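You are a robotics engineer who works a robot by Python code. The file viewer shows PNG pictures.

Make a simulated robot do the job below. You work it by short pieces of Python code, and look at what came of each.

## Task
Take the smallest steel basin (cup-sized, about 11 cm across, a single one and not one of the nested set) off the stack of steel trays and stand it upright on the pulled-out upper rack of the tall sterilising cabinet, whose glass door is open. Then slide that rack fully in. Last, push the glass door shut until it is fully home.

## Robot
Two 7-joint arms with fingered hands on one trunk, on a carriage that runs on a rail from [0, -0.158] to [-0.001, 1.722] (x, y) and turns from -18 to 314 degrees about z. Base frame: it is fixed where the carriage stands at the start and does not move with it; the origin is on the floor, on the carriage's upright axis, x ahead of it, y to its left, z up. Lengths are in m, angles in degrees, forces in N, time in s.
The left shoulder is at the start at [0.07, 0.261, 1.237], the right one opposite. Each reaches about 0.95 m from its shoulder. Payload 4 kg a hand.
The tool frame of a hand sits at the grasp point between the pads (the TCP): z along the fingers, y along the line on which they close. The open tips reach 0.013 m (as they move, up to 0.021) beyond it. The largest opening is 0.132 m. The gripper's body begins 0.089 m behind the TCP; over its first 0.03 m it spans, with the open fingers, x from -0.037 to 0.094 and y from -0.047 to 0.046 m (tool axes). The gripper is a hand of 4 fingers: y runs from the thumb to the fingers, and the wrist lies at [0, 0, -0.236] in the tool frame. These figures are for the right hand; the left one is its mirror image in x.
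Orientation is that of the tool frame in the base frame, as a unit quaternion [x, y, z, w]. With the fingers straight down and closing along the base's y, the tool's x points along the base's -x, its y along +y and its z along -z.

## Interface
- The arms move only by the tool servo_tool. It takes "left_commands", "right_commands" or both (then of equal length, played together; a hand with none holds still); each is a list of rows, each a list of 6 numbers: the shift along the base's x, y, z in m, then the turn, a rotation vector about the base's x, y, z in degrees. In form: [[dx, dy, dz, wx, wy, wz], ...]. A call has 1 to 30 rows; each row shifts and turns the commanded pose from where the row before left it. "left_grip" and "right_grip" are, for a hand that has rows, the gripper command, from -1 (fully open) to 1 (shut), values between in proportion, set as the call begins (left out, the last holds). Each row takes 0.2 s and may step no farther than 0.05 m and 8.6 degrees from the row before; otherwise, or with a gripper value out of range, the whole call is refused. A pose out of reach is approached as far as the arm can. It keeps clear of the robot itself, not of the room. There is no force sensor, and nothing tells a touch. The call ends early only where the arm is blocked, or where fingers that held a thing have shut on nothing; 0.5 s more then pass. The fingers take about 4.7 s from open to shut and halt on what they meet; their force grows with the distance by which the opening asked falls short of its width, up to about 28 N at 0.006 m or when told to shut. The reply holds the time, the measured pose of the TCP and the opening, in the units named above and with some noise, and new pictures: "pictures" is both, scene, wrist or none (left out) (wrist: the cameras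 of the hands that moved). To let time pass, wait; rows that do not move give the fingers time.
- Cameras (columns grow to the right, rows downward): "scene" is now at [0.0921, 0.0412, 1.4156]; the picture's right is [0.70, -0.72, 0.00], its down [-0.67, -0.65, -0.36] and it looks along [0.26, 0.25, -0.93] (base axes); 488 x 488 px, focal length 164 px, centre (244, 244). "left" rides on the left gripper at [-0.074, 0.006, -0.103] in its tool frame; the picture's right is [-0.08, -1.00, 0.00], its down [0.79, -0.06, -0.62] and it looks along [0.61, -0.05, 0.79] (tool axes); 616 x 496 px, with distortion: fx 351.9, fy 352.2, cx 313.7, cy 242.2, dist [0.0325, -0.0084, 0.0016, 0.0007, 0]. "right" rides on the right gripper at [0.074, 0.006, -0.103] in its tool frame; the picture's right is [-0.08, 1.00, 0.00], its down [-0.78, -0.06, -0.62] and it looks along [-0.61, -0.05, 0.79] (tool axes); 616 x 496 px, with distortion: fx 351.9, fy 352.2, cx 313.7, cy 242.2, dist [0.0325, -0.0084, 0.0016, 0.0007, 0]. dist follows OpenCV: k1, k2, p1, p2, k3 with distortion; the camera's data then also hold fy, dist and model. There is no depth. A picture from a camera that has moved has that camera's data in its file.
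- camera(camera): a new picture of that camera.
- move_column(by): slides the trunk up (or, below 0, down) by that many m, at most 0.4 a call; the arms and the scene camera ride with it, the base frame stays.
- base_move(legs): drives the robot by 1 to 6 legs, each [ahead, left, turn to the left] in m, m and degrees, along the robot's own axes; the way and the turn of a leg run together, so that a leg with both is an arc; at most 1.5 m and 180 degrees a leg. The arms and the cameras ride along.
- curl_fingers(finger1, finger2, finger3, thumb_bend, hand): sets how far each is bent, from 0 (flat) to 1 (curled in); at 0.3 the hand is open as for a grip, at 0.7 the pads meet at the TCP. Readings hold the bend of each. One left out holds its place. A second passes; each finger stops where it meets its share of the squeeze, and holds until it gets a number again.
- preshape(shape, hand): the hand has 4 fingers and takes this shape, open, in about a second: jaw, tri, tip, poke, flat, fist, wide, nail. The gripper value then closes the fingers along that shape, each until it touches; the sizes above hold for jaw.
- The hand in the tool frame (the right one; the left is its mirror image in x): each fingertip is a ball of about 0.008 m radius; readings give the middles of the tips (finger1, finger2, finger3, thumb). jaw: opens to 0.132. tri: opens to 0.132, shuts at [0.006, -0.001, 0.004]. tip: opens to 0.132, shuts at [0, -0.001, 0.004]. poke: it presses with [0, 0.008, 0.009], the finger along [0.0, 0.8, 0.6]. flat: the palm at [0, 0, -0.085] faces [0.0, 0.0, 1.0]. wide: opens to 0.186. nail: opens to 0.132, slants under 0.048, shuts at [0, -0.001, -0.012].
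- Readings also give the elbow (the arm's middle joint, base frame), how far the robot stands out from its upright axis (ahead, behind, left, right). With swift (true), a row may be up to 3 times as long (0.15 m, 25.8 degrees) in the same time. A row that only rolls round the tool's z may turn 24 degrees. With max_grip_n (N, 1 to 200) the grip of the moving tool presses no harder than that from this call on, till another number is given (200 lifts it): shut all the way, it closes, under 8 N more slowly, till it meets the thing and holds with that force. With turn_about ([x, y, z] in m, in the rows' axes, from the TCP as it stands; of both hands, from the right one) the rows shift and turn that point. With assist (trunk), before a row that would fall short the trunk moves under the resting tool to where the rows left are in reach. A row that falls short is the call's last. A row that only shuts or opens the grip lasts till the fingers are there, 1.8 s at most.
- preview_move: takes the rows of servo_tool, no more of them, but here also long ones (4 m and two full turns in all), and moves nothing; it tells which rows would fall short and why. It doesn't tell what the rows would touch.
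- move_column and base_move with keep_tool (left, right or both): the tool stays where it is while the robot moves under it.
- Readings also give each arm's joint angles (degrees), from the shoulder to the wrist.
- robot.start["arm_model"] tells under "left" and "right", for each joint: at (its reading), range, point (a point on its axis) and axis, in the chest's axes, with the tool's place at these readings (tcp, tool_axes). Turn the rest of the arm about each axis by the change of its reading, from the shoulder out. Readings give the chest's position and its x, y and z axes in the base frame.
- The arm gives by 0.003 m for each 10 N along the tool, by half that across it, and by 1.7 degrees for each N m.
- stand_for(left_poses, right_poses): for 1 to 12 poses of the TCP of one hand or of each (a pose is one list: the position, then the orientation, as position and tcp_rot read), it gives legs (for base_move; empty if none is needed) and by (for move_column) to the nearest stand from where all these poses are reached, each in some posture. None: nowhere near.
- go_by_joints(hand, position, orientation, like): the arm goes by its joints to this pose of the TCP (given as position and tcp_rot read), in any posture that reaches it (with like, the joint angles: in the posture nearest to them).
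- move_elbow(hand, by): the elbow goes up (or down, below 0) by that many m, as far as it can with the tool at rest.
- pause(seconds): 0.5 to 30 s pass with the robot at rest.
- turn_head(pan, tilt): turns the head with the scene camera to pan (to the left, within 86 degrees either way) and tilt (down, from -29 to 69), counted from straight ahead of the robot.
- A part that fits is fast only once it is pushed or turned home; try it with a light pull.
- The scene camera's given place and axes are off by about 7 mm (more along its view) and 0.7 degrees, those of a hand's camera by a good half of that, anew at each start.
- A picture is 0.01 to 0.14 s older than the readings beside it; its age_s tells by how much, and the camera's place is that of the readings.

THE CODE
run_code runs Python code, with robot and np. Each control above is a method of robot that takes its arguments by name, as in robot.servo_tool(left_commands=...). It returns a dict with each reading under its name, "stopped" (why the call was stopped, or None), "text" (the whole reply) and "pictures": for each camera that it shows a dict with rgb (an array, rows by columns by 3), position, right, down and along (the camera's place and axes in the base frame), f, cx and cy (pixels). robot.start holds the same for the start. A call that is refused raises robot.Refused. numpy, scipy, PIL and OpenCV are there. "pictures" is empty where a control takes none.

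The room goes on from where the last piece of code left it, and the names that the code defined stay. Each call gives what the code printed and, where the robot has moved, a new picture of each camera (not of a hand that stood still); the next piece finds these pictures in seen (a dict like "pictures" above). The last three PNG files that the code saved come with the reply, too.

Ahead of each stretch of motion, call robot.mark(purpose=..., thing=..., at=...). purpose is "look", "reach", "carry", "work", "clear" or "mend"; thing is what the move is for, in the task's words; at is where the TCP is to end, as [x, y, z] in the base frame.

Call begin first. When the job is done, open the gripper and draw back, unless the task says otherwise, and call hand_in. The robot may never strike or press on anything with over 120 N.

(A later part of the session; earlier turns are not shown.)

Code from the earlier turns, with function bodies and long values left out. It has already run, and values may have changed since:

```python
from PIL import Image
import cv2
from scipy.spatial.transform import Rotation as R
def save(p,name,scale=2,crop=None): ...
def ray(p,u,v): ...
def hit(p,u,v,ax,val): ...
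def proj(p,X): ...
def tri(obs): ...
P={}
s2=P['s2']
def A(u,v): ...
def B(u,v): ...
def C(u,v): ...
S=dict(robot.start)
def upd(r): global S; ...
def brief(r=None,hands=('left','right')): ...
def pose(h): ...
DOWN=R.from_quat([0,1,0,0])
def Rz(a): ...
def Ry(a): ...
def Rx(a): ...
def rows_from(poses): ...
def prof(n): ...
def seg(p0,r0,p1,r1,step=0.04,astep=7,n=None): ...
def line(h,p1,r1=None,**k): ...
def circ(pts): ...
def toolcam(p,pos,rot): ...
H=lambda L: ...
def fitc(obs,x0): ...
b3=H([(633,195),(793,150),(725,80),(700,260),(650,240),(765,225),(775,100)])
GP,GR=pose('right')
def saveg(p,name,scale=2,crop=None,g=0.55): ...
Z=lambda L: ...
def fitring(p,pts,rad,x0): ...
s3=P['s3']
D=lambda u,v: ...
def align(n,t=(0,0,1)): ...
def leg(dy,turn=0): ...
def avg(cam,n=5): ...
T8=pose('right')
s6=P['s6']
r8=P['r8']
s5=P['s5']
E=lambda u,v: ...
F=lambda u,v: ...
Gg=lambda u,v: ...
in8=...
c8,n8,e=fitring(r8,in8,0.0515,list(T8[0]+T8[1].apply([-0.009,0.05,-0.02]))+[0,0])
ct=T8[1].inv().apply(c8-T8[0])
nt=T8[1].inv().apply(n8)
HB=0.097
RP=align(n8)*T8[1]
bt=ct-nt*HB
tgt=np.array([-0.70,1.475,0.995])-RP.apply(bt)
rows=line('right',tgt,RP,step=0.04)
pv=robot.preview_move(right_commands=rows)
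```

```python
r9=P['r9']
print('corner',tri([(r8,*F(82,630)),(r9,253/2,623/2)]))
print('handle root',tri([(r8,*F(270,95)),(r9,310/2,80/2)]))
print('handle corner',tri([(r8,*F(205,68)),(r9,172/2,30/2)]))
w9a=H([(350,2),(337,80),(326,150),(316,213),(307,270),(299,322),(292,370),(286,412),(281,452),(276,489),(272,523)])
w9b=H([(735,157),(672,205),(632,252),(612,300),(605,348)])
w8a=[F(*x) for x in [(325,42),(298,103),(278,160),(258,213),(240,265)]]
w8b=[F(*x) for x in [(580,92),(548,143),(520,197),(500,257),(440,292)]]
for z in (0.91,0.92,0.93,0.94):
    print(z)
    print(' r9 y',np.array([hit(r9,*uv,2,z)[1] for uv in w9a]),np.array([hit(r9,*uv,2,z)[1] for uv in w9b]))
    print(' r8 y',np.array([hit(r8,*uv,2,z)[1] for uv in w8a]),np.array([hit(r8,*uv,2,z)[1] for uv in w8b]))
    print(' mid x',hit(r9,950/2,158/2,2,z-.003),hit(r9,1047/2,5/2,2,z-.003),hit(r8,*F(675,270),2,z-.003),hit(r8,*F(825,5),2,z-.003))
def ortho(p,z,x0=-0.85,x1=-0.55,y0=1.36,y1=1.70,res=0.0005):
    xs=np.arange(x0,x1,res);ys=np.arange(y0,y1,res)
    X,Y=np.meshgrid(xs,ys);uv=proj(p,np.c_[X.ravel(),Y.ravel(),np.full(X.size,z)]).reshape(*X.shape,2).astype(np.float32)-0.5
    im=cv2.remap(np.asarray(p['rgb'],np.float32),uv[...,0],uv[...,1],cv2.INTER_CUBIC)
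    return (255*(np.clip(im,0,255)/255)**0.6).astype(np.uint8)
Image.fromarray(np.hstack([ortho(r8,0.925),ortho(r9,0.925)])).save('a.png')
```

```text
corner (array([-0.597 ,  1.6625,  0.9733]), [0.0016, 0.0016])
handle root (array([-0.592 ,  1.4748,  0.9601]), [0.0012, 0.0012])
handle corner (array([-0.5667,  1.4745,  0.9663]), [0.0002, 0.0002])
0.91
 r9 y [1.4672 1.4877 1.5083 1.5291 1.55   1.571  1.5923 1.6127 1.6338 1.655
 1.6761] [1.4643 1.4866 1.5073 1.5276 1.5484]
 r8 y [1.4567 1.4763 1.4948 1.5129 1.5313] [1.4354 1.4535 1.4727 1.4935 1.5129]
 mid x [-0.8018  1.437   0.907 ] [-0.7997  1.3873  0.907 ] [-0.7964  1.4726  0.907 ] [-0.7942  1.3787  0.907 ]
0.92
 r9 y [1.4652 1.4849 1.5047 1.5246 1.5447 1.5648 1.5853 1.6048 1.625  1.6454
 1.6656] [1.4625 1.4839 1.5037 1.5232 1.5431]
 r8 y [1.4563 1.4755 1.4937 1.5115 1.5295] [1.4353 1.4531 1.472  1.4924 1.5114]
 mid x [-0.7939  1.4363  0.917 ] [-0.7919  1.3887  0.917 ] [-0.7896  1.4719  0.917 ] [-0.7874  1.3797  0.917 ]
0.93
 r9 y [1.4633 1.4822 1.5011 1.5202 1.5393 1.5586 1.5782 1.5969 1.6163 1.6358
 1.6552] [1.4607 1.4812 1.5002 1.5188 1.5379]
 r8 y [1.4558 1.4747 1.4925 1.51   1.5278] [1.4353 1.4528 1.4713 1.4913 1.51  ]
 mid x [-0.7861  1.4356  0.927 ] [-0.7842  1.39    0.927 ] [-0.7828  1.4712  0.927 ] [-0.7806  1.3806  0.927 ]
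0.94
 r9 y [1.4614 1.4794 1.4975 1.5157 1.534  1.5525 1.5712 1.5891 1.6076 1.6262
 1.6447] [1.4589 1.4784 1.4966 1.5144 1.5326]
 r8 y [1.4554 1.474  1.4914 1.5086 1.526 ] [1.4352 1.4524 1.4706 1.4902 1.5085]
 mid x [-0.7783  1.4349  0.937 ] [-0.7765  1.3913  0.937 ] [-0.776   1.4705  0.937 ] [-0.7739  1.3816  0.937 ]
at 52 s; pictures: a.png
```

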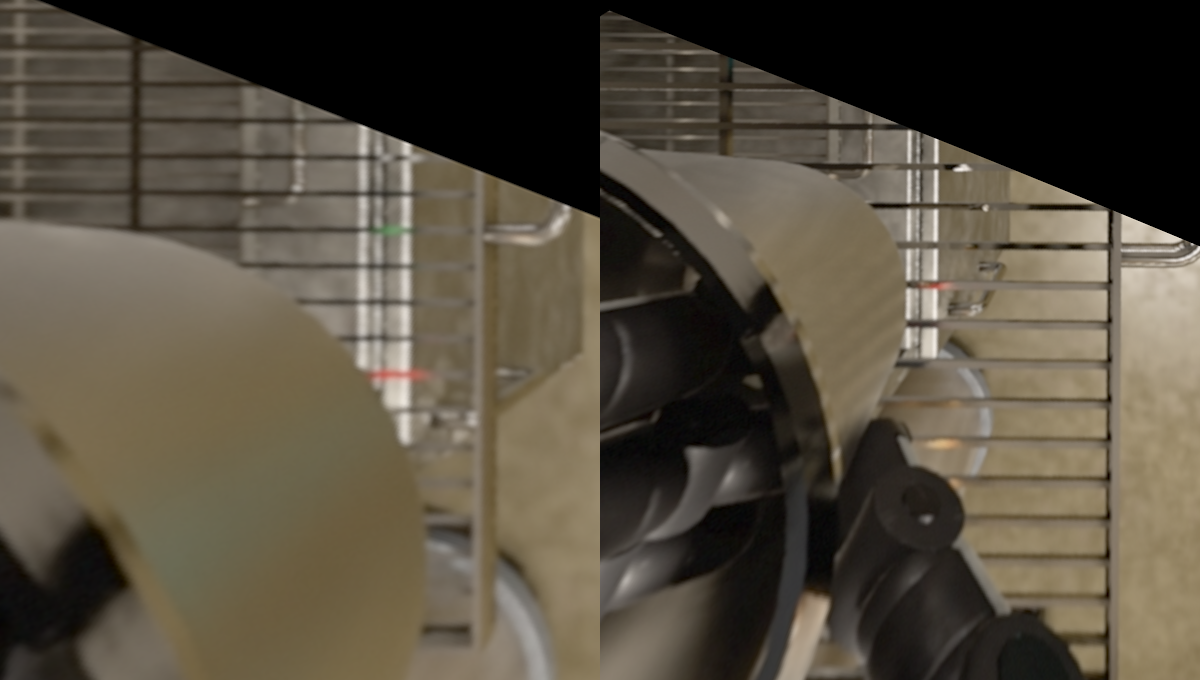

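```python
from scipy.signal import find_peaks
from scipy.ndimage import gaussian_filter1d
z0=0.952
def wires(p,xa,xb,ya,yb):
    im=ortho(p,z0,xa,xb,ya,yb,0.0002).astype(float)
    ch=(im[...,0]+im[...,1]).mean(1)
    s=gaussian_filter1d(ch,25)-gaussian_filter1d(ch,4)
    pk,_=find_peaks(s,distance=65,height=1.5)
    return ya+pk*0.0002
a=wires(r8,-0.765,-0.73,1.395,1.48);print(a,np.diff(a))
a2=wires(r8,-0.66,-0.635,1.44,1.56);print(a2,np.diff(a2))
b=wires(r9,-0.63,-0.605,1.45,1.64);print(b,np.diff(b))
print(r8['position'],r9['position'])
Image.fromarray(np.hstack([ortho(r8,z0),ortho(r9,z0)])).save('a.png')
```

```text
[1.4036 1.4206 1.4378 1.455  1.4722] [0.017  0.0172 0.0172 0.0172]
[1.4554 1.4728 1.49   1.507  1.5242 1.5412 1.5594] [0.0174 0.0172 0.017  0.0172 0.017  0.0182]
[1.4584 1.4756 1.4922 1.509  1.5262 1.5434 1.5608 1.578  1.5954 1.6126
 1.63  ] [0.0172 0.0166 0.0168 0.0172 0.0172 0.0174 0.0172 0.0174 0.0172 0.0174]
[-0.4179  1.4334  1.4626] [-0.6082  1.4199  1.1547]
at 52 s; pictures: a.png
```

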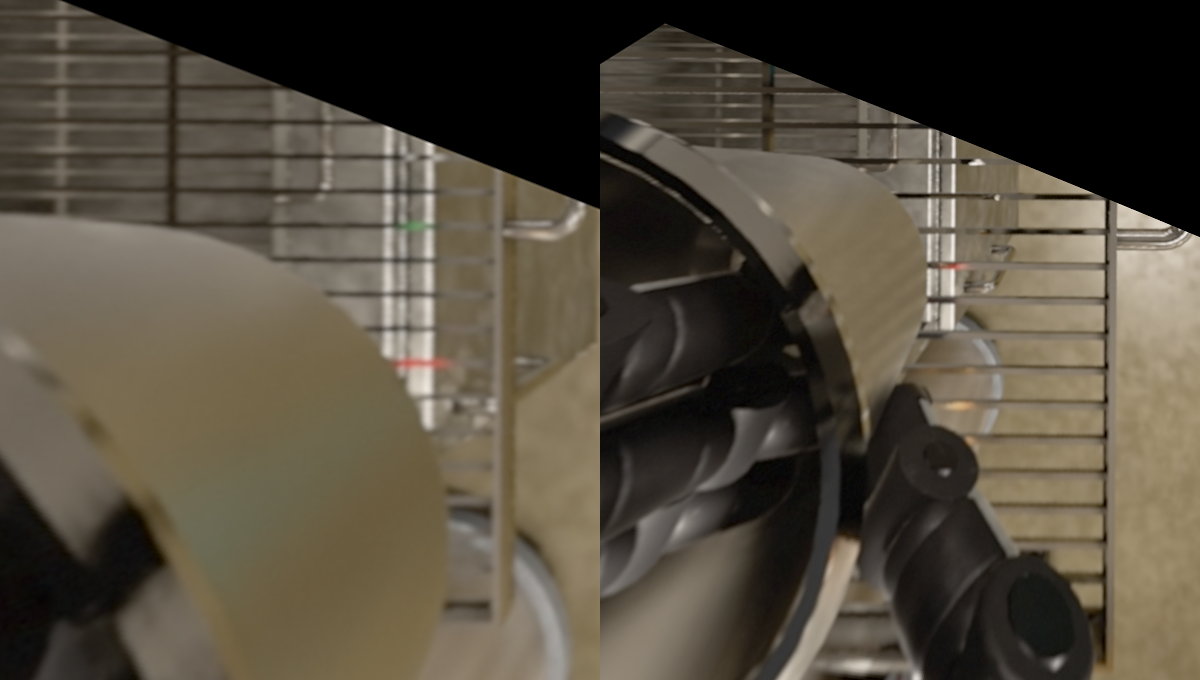

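```python
p,rr=pose('right')
robot.mark(purpose="carry",thing="smallest steel basin",at=[float(p[0]-0.004),float(p[1]+0.008),float(p[2]-0.043)])
rows=[[-0.002,0.004,-0.012,0,0,0],[-0.002,0.004,-0.014,0,0,0],[0,0,-0.009,0,0,0],[0,0,-0.005,0,0,0],[0,0,-0.003,0,0,0]]
r=upd(robot.servo_tool(right_commands=rows));brief(hands=['right'])
P['r10']=avg('right',3);T10=pose('right')
saveg(P['r10'],'a.png',2);saveg(P['r10'],'c.png',3,(216,40,616,400))
print(S['right_fingertips'])
```

```text
t 53.6 stopped None base [-0.0016, 1.2375, -177.7] chest [-0.0009, 1.2381, 1.4583]
right [-0.6595, 1.4981, 1.018] [0.851, -0.515, -0.093, 0.053] open 0.0073 q [68.3, 42.6, -94.9, 94.8, 60.1, -66.4, 34.5] elbow [-0.362, 1.7131, 1.3437]
[[0.0226, 0.0103, 0.0041], [-0.0004, 0.0038, 0.0032], [-0.0232, 0.0107, 0.0049], [0.0, -0.0119, 0.003]]
at 54 s; pictures: scene, right, a.png, c.png
```

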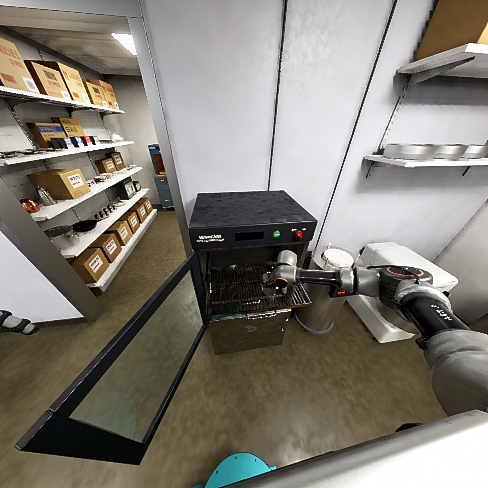

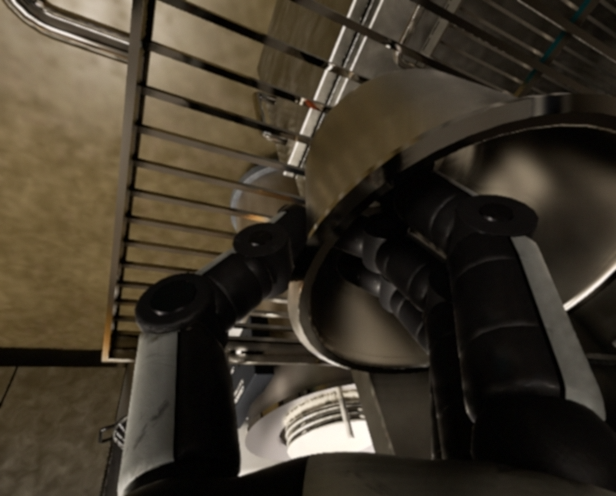

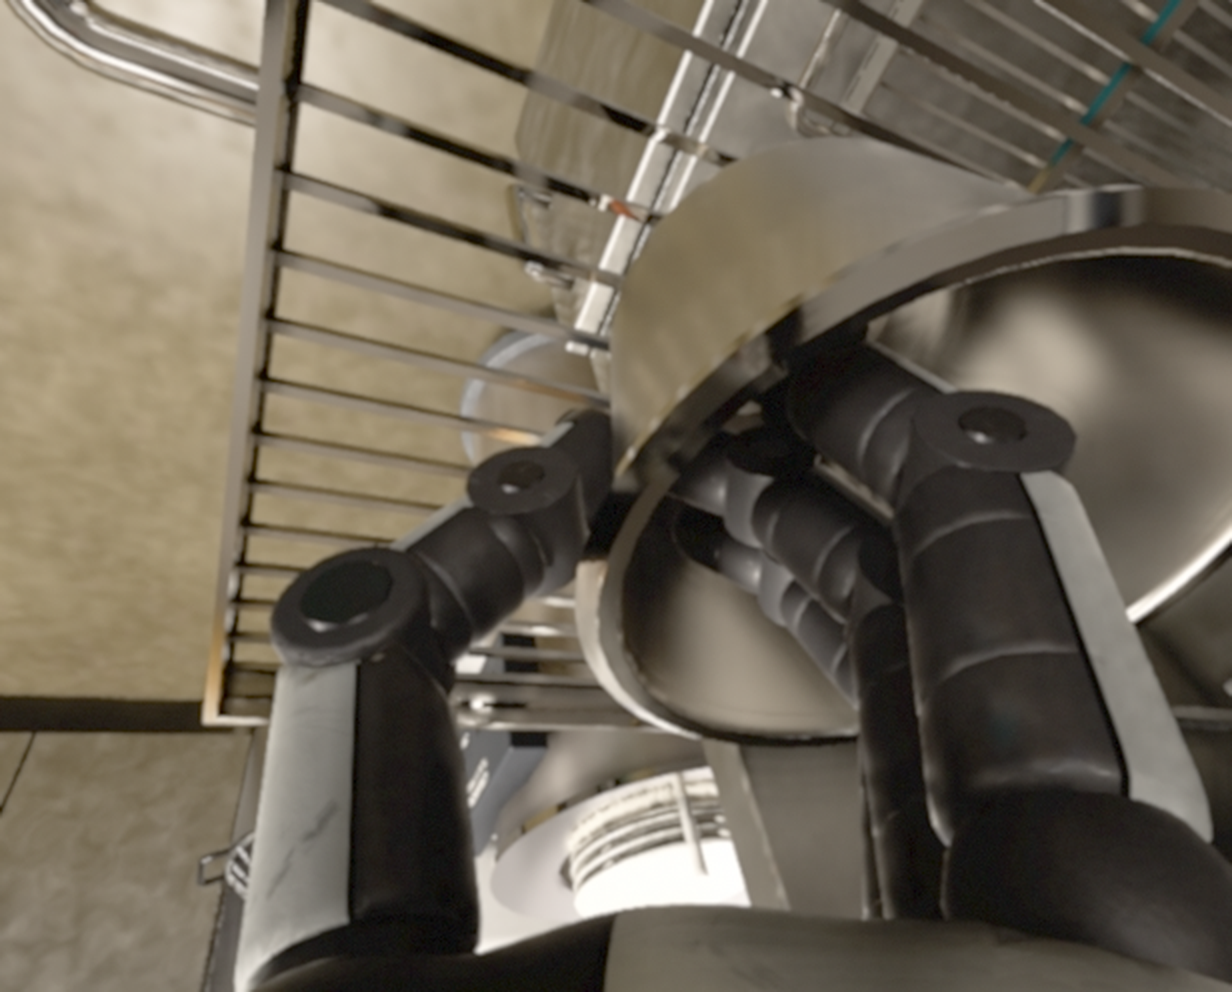

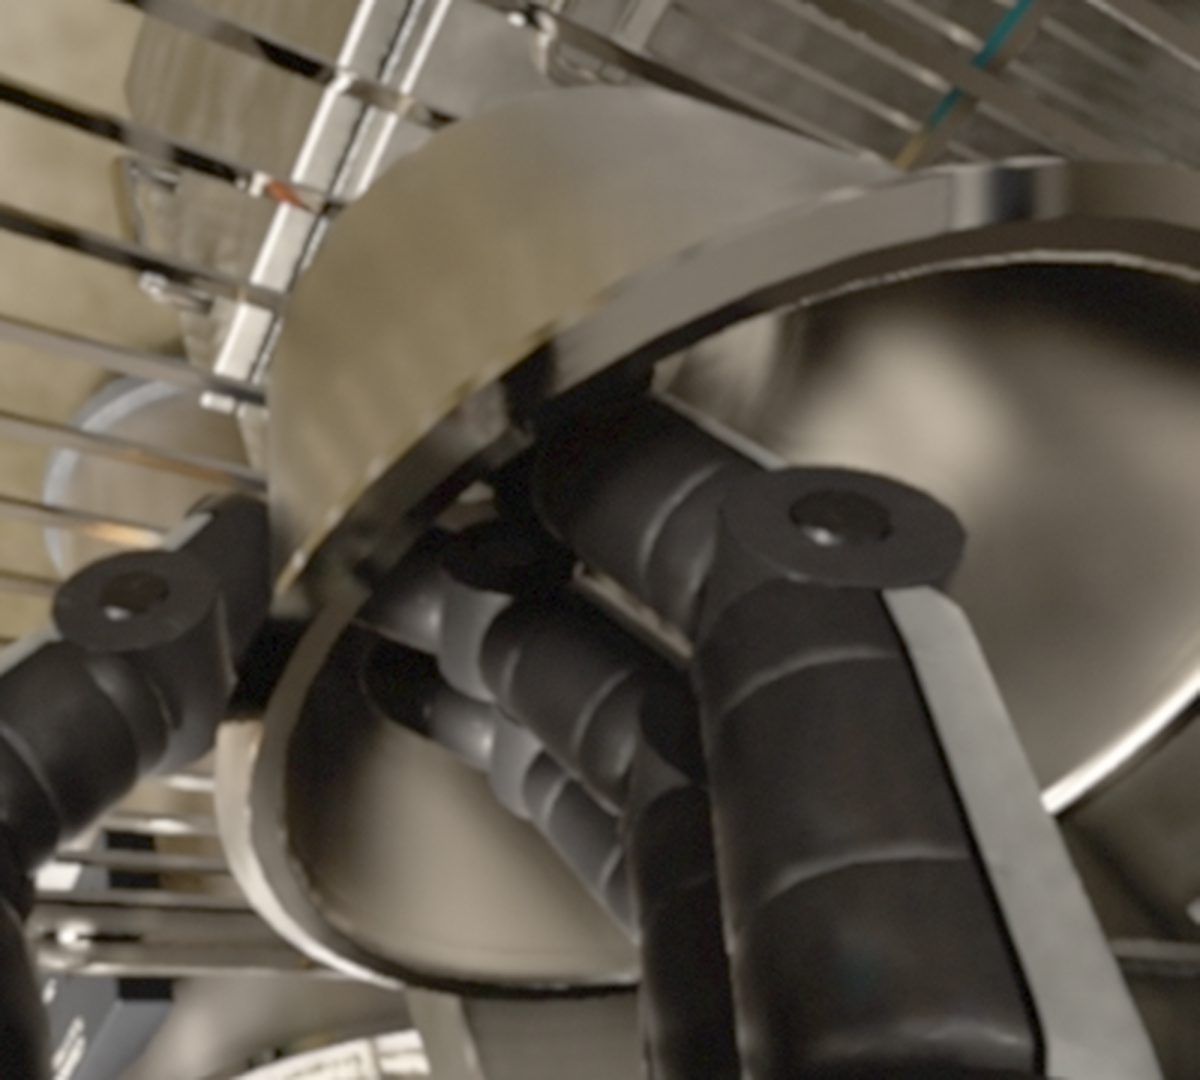

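```python
def edges(p):
    g=np.asarray(p['rgb'],float).mean(2);out=[]
    for col in (580,590,600):
        s=g[255:315,col];w=np.clip(s-0.6*s.max(),0,None);out.append(255+(w*np.arange(60)).sum()/w.sum())
    for col in (540,570,600):
        s=g[119:134,col];w=np.clip(s-0.7*s.max(),0,None);out.append(119+(w*np.arange(15)).sum()/w.sum())
    return np.array(out)
print(edges(r9));print(edges(P['r10']))
b2=wires(P['r10'],-0.63,-0.605,1.45,1.60);print(b2,np.diff(b2))
print(T10[0]+T10[1].apply(bt),T10[1].apply(nt))
print('corner',tri([(r8,*F(82,630)),(r9,253/2,623/2),(P['r10'],208/2,724/2)]))
```

```text
[297.0112 289.1169 280.5302 126.8303 124.8759 127.9605]
[297.0654 289.2426 280.5537 126.8159 124.8004 127.8338]
[1.4584 1.4758 1.493  1.5092 1.5262 1.5434 1.5608 1.5782 1.5954] [0.0174 0.0172 0.0162 0.017  0.0172 0.0174 0.0174 0.0172]
[-0.7016  1.4821  0.9526] [-0.0003  0.0055  1.    ]
corner (array([-0.5968,  1.6618,  0.975 ]), [0.0019, 0.0016, 0.0009])
at 54 s; pictures: none, as the robot has not moved
```

```python
r=upd(robot.servo_tool(right_commands=[[0,0,-0.0015,0,0,0]]*2));brief(hands=['right'])
P['r11']=avg('right',3)
print(edges(P['r10']));print(edges(P['r11']))
saveg(P['r11'],'c.png',3,(216,40,616,400))
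```

```text
t 54.3 stopped None base [-0.0016, 1.2375, -177.7] chest [-0.0007, 1.2382, 1.4583]
right [-0.6601, 1.4978, 1.0151] [0.851, -0.515, -0.095, 0.053] open 0.0073 q [68.0, 42.4, -94.9, 94.2, 59.9, -66.0, 34.3] elbow [-0.3681, 1.7122, 1.3432]
[297.0654 289.2426 280.5537 126.8159 124.8004 127.8338]
[297.0956 289.2774 280.6153 126.8064 124.8037 127.832 ]
at 54 s; pictures: scene, right, c.png
```

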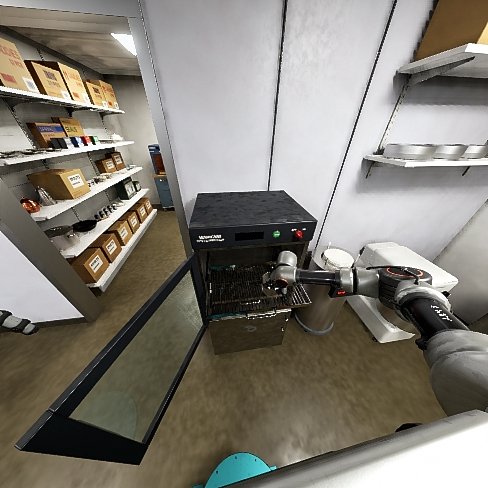

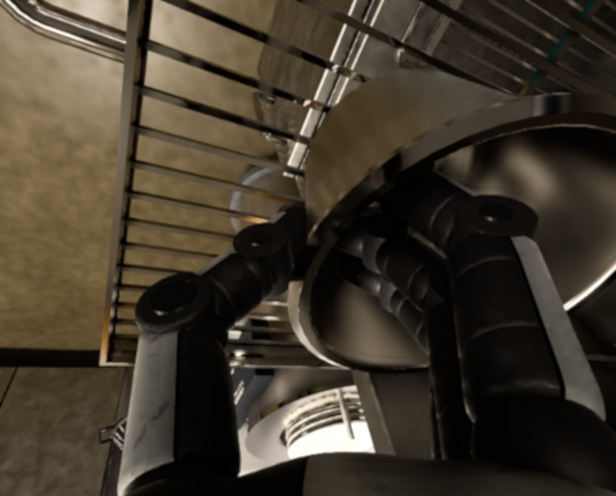

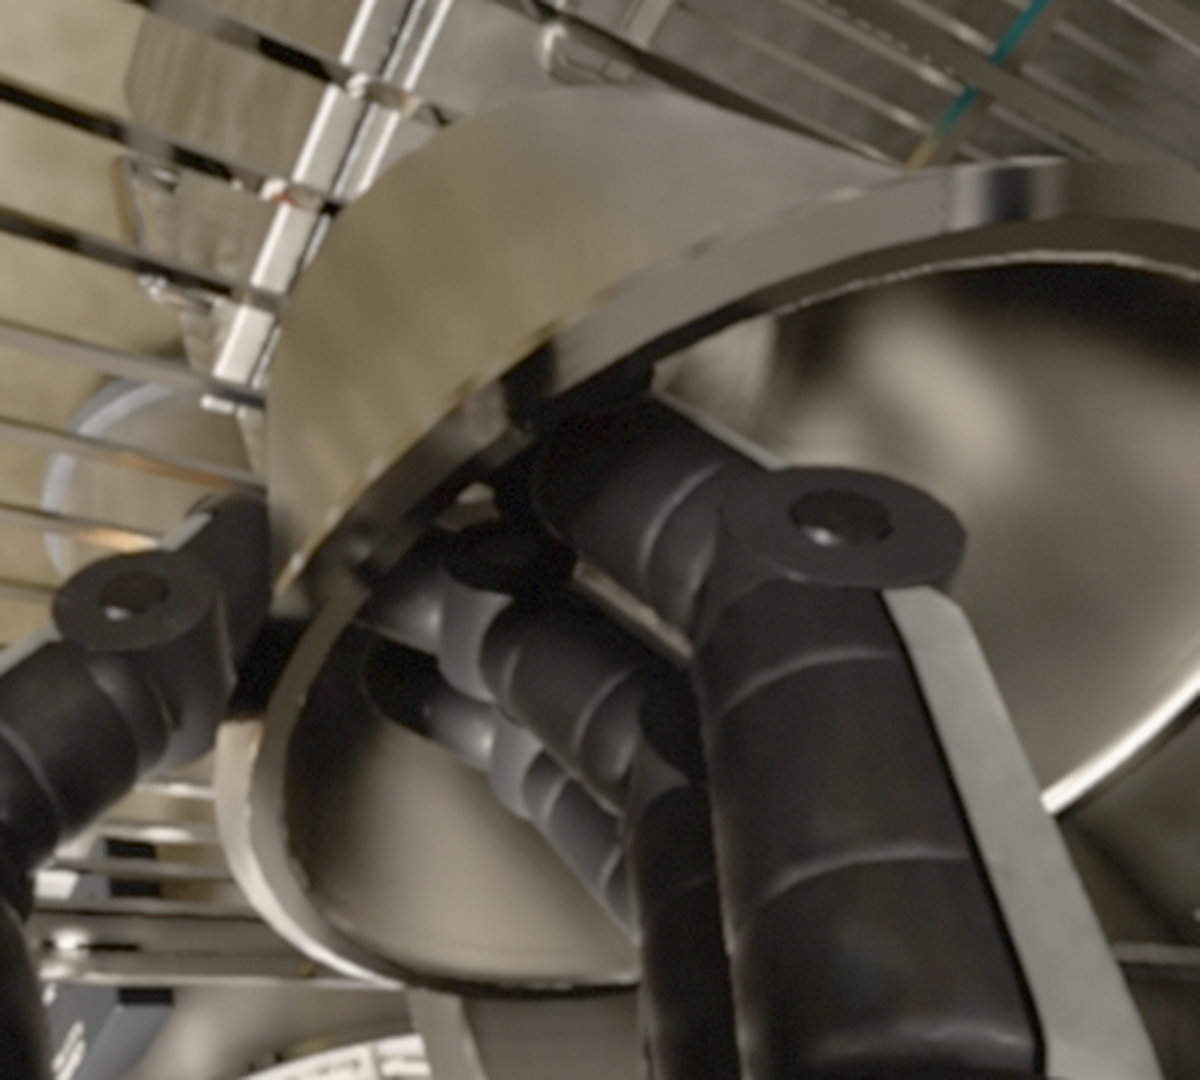

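```python
r=upd(robot.servo_tool(right_commands=[[0,0,-0.002,0,0,0]]*2));brief(hands=['right'])
P['r12']=avg('right',3)
print(edges(P['r11']));print(edges(P['r12']))
saveg(P['r12'],'c.png',3,(216,40,616,400))
print(fitc([(P['r2'],H([(555,68),(647,68),(600,15),(601,125),(568,108),(634,106)])),(P['r3'],b3)],[0.6,-0.7,0.48,0.03]))
```

```text
t 55.0 stopped None base [-0.0016, 1.2375, -177.7] chest [-0.0001, 1.2382, 1.4584]
right [-0.6599, 1.4987, 1.0136] [0.851, -0.515, -0.095, 0.053] open 0.0073 q [67.9, 42.3, -94.9, 94.0, 59.8, -65.8, 34.3] elbow [-0.3626, 1.7119, 1.3429]
[297.0956 289.2774 280.6153 126.8064 124.8037 127.832 ]
[298.7426 291.1658 282.5959 127.6476 125.8102 128.6794]
(array([ 0.5889, -0.706 ,  0.5108,  0.0327]), np.float64(0.0016069467635182154))
at 55 s; pictures: scene, c.png
```

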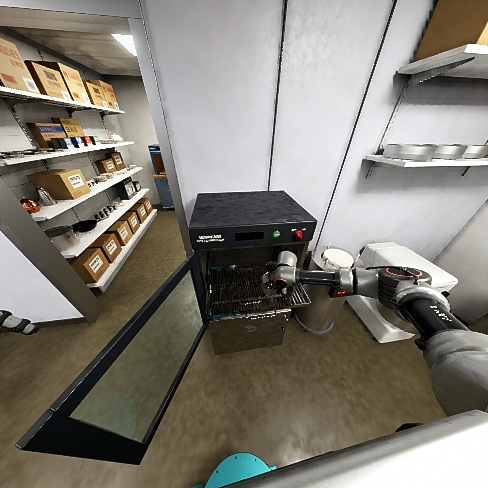

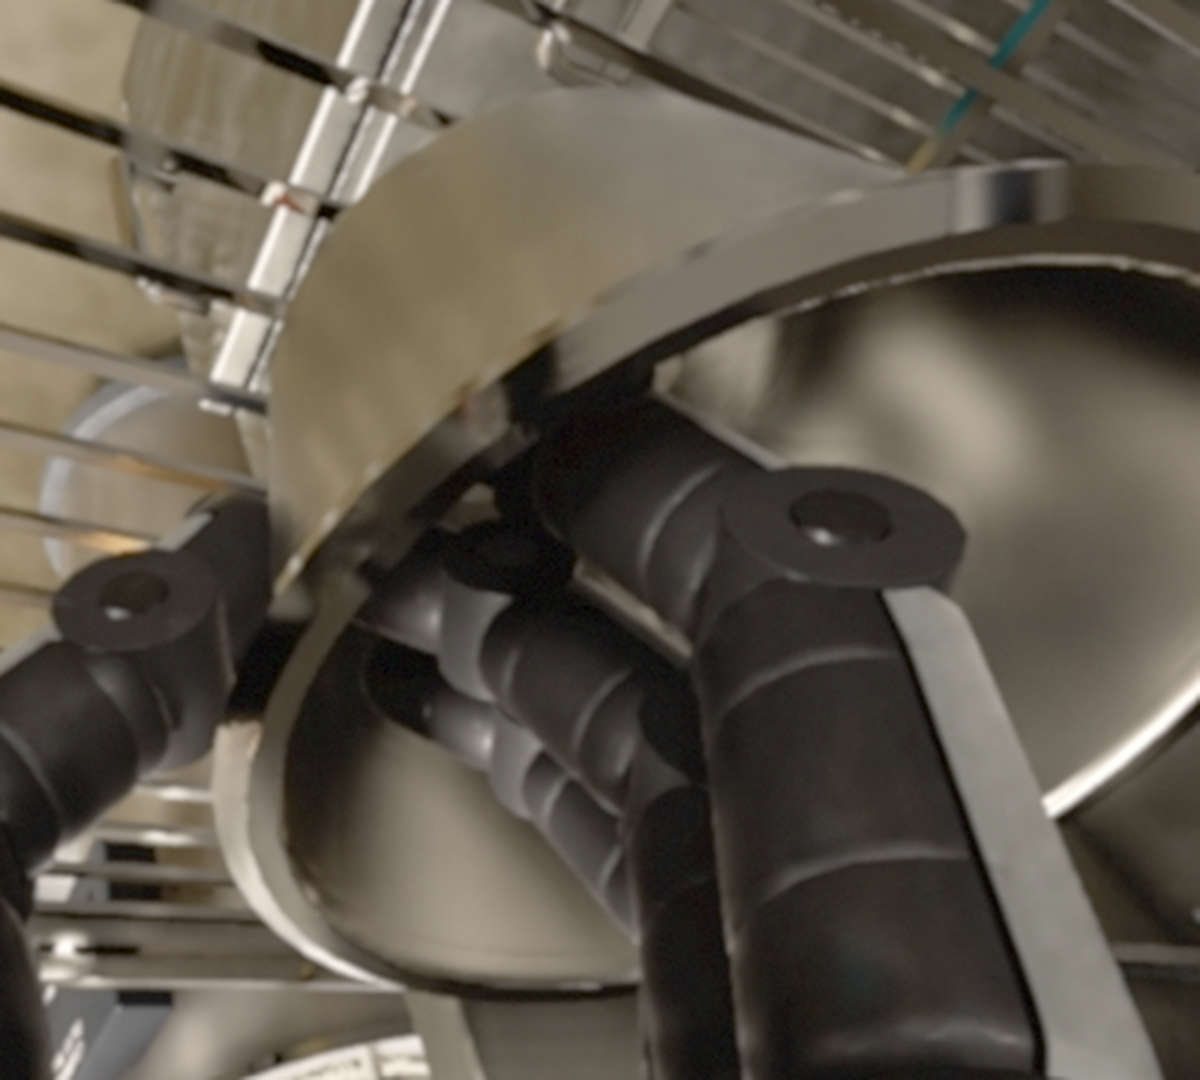

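```python
p,rr=pose('right')
robot.mark(purpose="clear",thing="smallest steel basin",at=[float(p[0]+0.008),float(p[1]),float(p[2]+0.075)])
r=upd(robot.servo_tool(right_commands=[[0,0,0,0,0,0]],right_grip=0.45));brief(hands=['right'])
P['r13']=avg('right',2)
if S['right_opening']>0.028:
    r=upd(robot.servo_tool(right_commands=[[0.001,0,0.012,0,0,0],[0.002,0,0.024,0,0,0],[0.003,0,0.026,0,0,0],[0.002,0,0.015,0,0,0]]));brief(hands=['right'])
P['r14']=avg('right',3)
saveg(P['r13'],'a.png',1.5);saveg(P['r14'],'b.png',2)
tc=toolcam(P['r5'],GP,GR)
for n,uv,x in [('f1 pip',(993/2,425/2),0.035),('f2 dip',(778/2,452/2),0.010),('th dip',(520/2,478/2),0.010),('th pip',(345/2,592/2),0.012)]:
    print(n,hit(tc,*uv,0,x))
print('lower handle',tri([(r8,*F(535,158)),(r9,772/2,112/2),(P['r10'],797/2,118/2)]))
print('upper handle',tri([(r8,*F(205,68)),(r9,172/2,30/2),(P['r10'],75/2,35/2)]))
print(hit(r8,*F(192,8),2,0.964))
```

```text
t 56.4 stopped None base [-0.0016, 1.2375, -177.7] chest [-0.0017, 1.2378, 1.4583]
right [-0.6624, 1.4987, 1.0105] [0.851, -0.515, -0.095, 0.053] open 0.0369 q [67.7, 42.2, -95.0, 93.8, 59.7, -65.7, 34.3] elbow [-0.3649, 1.7133, 1.3424]
t 57.6 stopped None base [-0.0016, 1.2375, -177.7] chest [-0.001, 1.2371, 1.4584]
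right [-0.6534, 1.4994, 1.0877] [0.85, -0.515, -0.095, 0.054] open 0.0374 q [74.2, 46.2, -93.1, 102.3, 64.4, -72.6, 35.4] elbow [-0.3655, 1.7349, 1.3808]
f1 pip [ 0.035   0.0356 -0.0473]
f2 dip [ 0.01    0.0226 -0.0153]
th dip [ 0.01   -0.0165 -0.0177]
th pip [ 0.012  -0.0352 -0.0415]
lower handle (array([-0.8229,  1.4693,  0.7086]), [0.0007, 0.0008, 0.0003])
upper handle (array([-0.5669,  1.4748,  0.9662]), [0.0006, 0.0002, 0.0008])
[-0.5572  1.462   0.964 ]
at 58 s; pictures: scene, right, a.png, b.png
```

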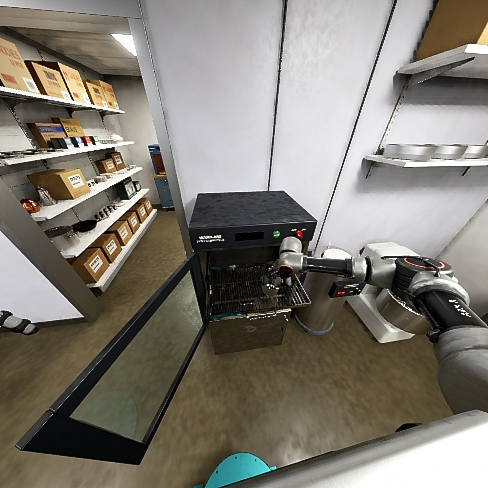

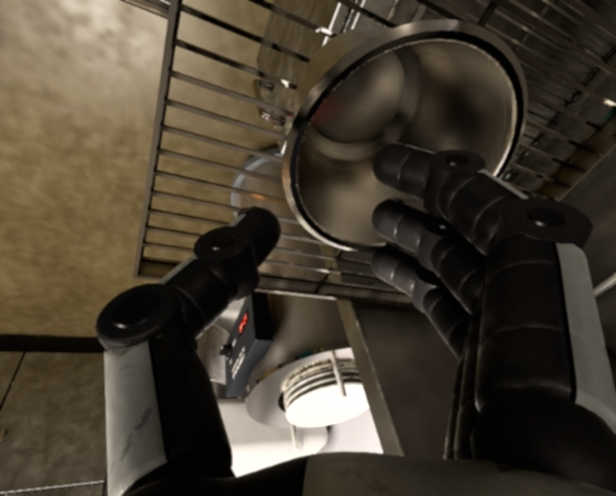

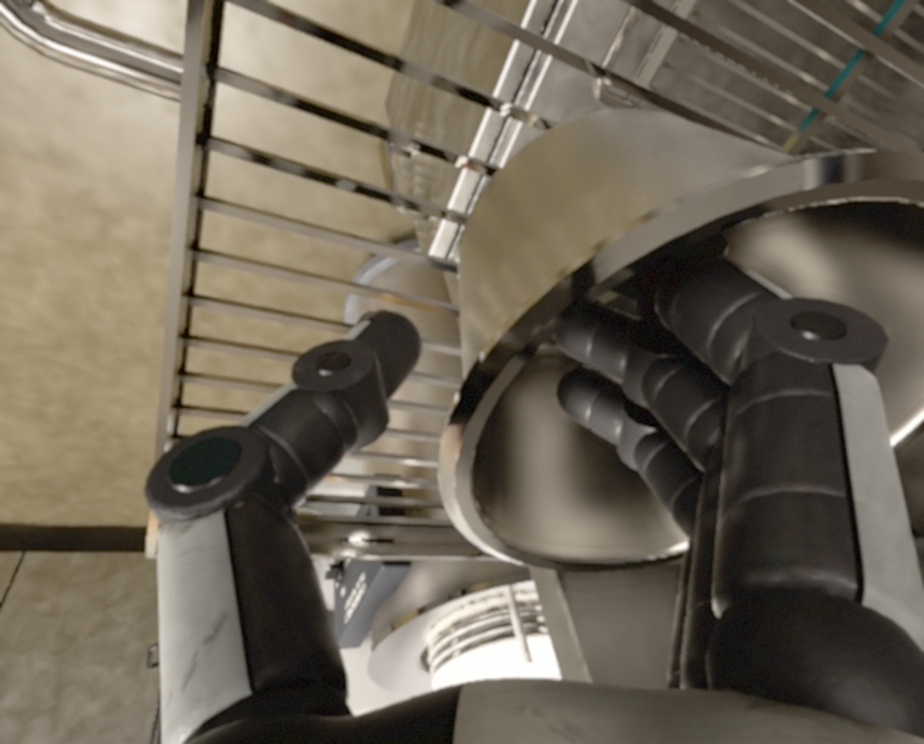

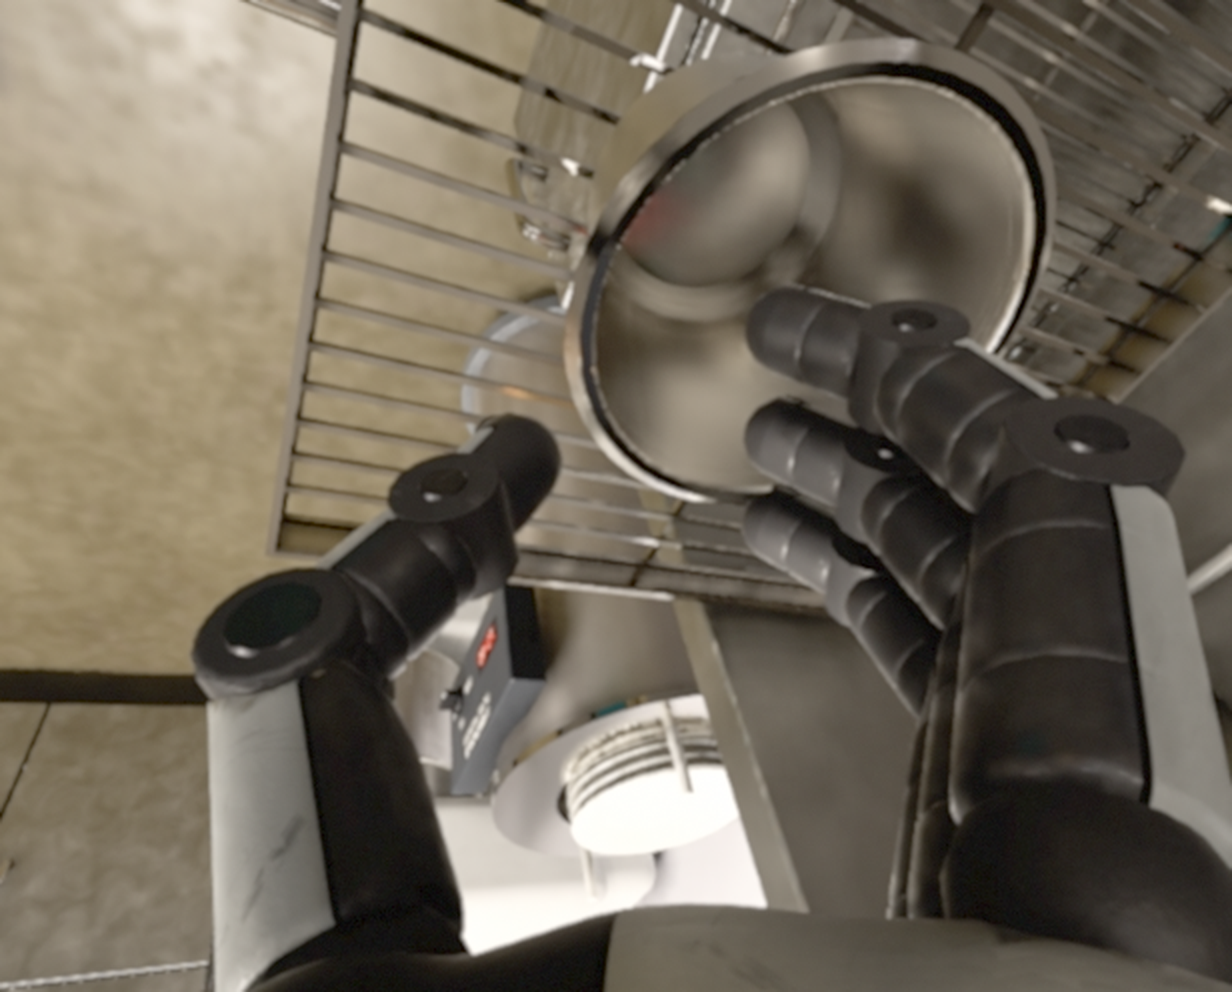

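```python
in14=H([(597,345),(620,245),(700,155),(800,97),(900,83),(990,130),(1024,220),(990,345),(615,435),(690,485),(760,487)])
print('basin',fitring(P['r14'],in14,0.0515,[-0.7,1.48,1.04,0,0]))
def bez(ctrl,r0,r1,step=0.04,astep=7):
    ctrl=np.array(ctrl,float);t=np.linspace(0,1,400)[:,None];pts=[c[None] for c in ctrl]
    while len(pts)>1: pts=[a*(1-t)+b*t for a,b in zip(pts[:-1],pts[1:])]
    pts=pts[0];L=np.r_[0,np.cumsum(np.linalg.norm(np.diff(pts,axis=0),axis=1))]
    rv=(r1*r0.inv()).as_rotvec(degrees=True);n=1
    while np.diff(prof(n)).max()*L[-1]>step or np.diff(prof(n)).max()*np.linalg.norm(rv)>astep: n+=1
    return [(np.array([np.interp(s*L[-1],L,pts[:,k]) for k in range(3)]),R.from_rotvec(rv*s,degrees=True)*r0) for s in prof(n)]
RK=Rz(90)*DOWN*Rx(-40);print(RK.as_matrix())
p,rr=pose('right')
path=bez([p,[-0.54,1.45,1.10],[-0.485,1.402,1.03],[-0.51,1.402,0.950]],rr,RK)
for a,_ in path: print(a)
rows=rows_from(path)
pv=robot.preview_move(right_commands=rows+[[-0.03,0,0,0,0,0]]*10);print(len(rows),pv['text'])
if 'every row is in reach' in pv['text']:
    robot.mark(purpose="reach",thing="upper rack",at=[-0.51,1.402,0.950])
    r=upd(robot.servo_tool(right_commands=rows,right_grip=0.97));brief(hands=['right'])
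    print(S['right_fingertips'])
    P['r15']=avg('right',3);saveg(P['r15'],'a.png',2)
```

```text
basin (array([-0.7028,  1.4819,  1.0479]), array([-0.025 ,  0.0055,  0.9997]), np.float64(1.6376895010951587))
[[-0.     -0.766  -0.6428]
 [-1.      0.      0.    ]
 [-0.      0.6428 -0.766 ]]
[-0.6534  1.4994  1.0877]
[-0.6389  1.493   1.0888]
[-0.6134  1.4809  1.0886]
[-0.5824  1.4649  1.0834]
[-0.5536  1.4481  1.0718]
[-0.5291  1.4317  1.0527]
[-0.5116  1.4171  1.0259]
[-0.5042  1.4067  0.9932]
[-0.5061  1.4026  0.9654]
[-0.51   1.402  0.95 ]
9 every row is in reach
right fingertips at the last pose, as now bent (base frame): [[-0.833, 1.378, 0.963], [-0.833, 1.401, 0.963], [-0.833, 1.424, 0.963], [-0.791, 1.401, 0.93]]
t 59.9 stopped None base [-0.0016, 1.2375, -177.7] chest [-0.0003, 1.238, 1.4568]
right [-0.5094, 1.4024, 0.9526] [0.667, -0.664, -0.24, 0.238] open 0.0 q [41.6, 42.2, -101.3, 113.8, -5.5, -73.5, 101.6] elbow [-0.2823, 1.7159, 1.2306]
[[0.0227, 0.0043, 0.0046], [-0.0004, 0.0067, 0.006], [-0.0233, 0.0043, 0.0054], [0.0006, -0.01, 0.0039]]
at 60 s; pictures: scene, right, a.png
```

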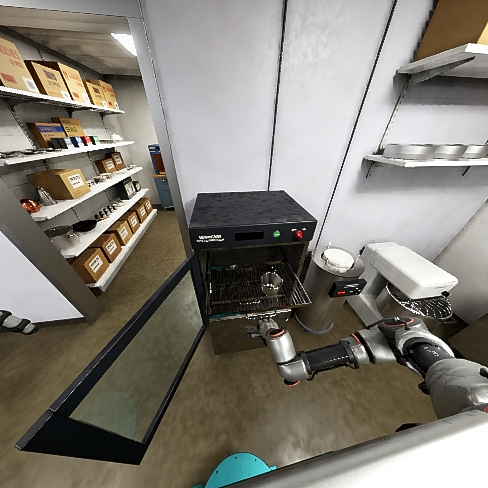

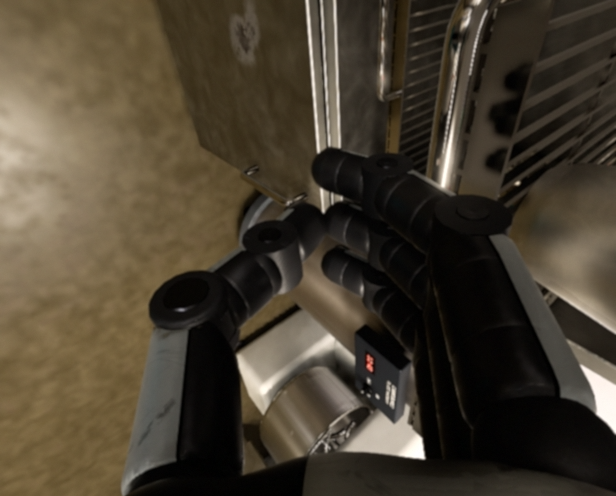

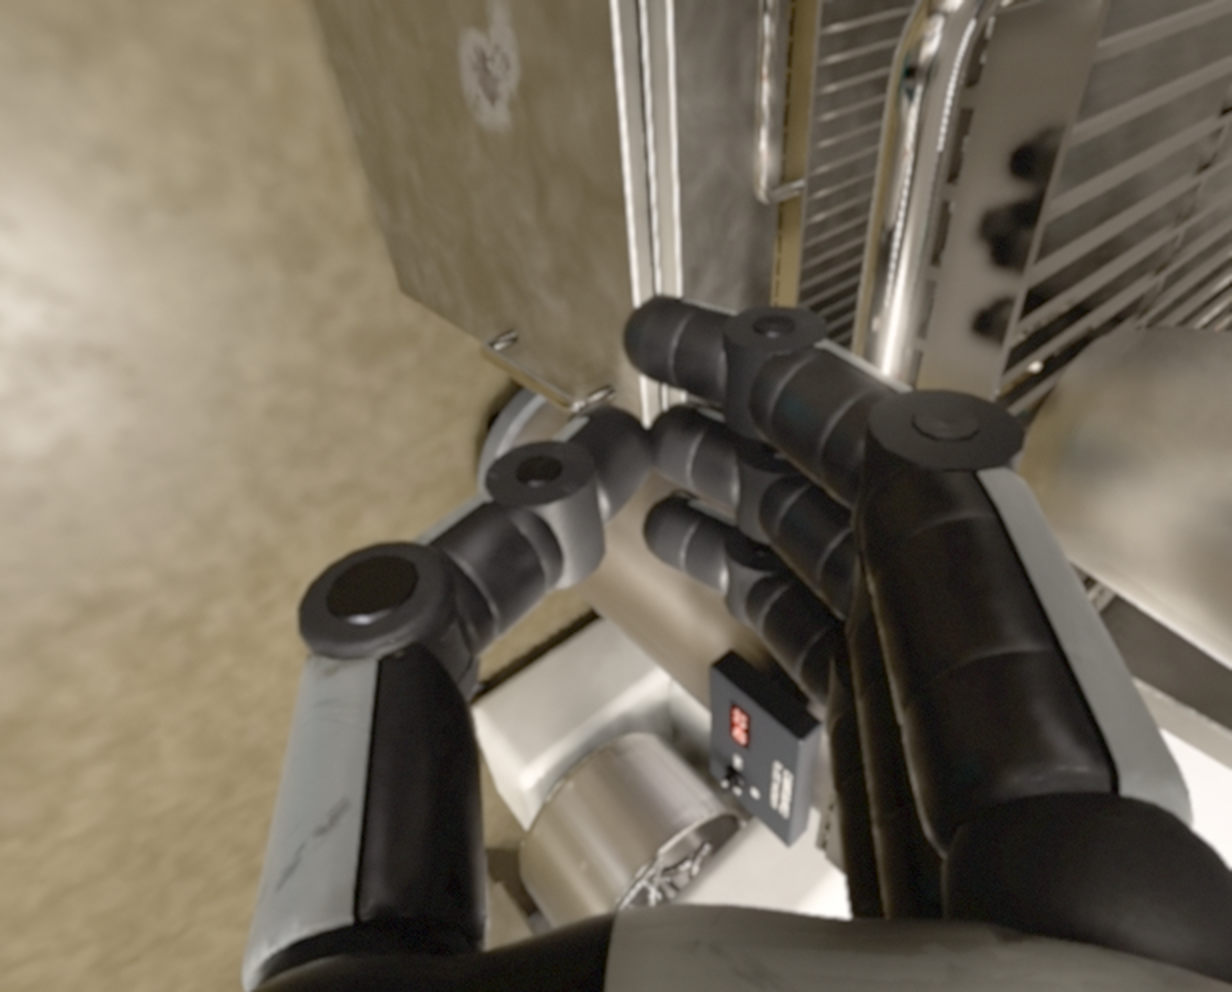

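```python
r15=P['r15']
hz=[hit(r15,u/2,v/2,0,-0.557) for u,v in [(905,200),(888,340)]];print(hz)
print('bar top',hit(r15,1055/2,180/2,0,-0.597),'bar bot',hit(r15,947/2,180/2,0,-0.592))
print('lower handle',tri([(r8,*F(535,158)),(r9,772/2,112/2),(P['r10'],797/2,118/2),(r15,768/2,193/2)]))
p,rr=pose('right')
if abs(hz[0][2]-0.964)<0.006:
    tot=-0.789-p[0]
    w=np.array([10,10,8,10,15,20,24,24,24,24,24,24,21,17,12,8,5.]);w=w/w.sum()*tot
    rows=[[float(d),0,(-0.001 if i<2 else 0),0,0,0] for i,d in enumerate(w)]
    robot.mark(purpose="work",thing="upper rack",at=[-0.792,1.402,0.950])
    r=upd(robot.servo_tool(right_commands=rows));brief(hands=['right'])
    print(S['right_fingertips'])
    P['r16']=avg('right',3);saveg(P['r16'],'a.png',2);P['s8']=avg('scene',3);saveg(P['s8'],'b.png',8,(180,210,330,360))
```

```text
[array([-0.557 ,  1.3651,  0.9714]), array([-0.557 ,  1.3892,  0.9727])]
bar top [-0.597   1.3705  0.9768] bar bot [-0.592   1.3721  0.9587]
lower handle (array([-0.8189,  1.4689,  0.716 ]), [0.0007, 0.0008, 0.0006, 0.0007])
at 60 s; pictures: none, as the robot has not moved
```

```python
p,rr=pose('right')
tot=-0.790-p[0]
w=np.array([10,10,8,10,15,20,24,24,24,24,24,24,21,17,12,8,5.]);w=w/w.sum()*tot
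rows=[[float(d),0,(0.001 if i<2 else 0),0,0,0] for i,d in enumerate(w)]
robot.mark(purpose="work",thing="upper rack",at=[-0.792,1.402,0.954])
r=upd(robot.servo_tool(right_commands=rows));brief(hands=['right'])
print(S['right_fingertips'])
P['r16']=avg('right',3);saveg(P['r16'],'a.png',2);P['s8']=avg('scene',3);saveg(P['s8'],'b.png',8,(180,210,330,360))
```

```text
t 63.8 stopped None base [-0.0016, 1.2375, -177.7] chest [0.0001, 1.2382, 1.4586]
right [-0.7882, 1.4001, 0.9525] [0.666, -0.664, -0.239, 0.243] open 0.0 q [58.0, 21.3, -97.5, 62.4, 23.4, -42.5, 80.9] elbow [-0.3884, 1.5904, 1.2613]
[[0.0226, 0.0025, 0.0041], [-0.0001, 0.004, 0.0051], [-0.0227, 0.0019, 0.0045], [0.0002, -0.0099, 0.0035]]
at 64 s; pictures: scene, right, a.png, b.png
```

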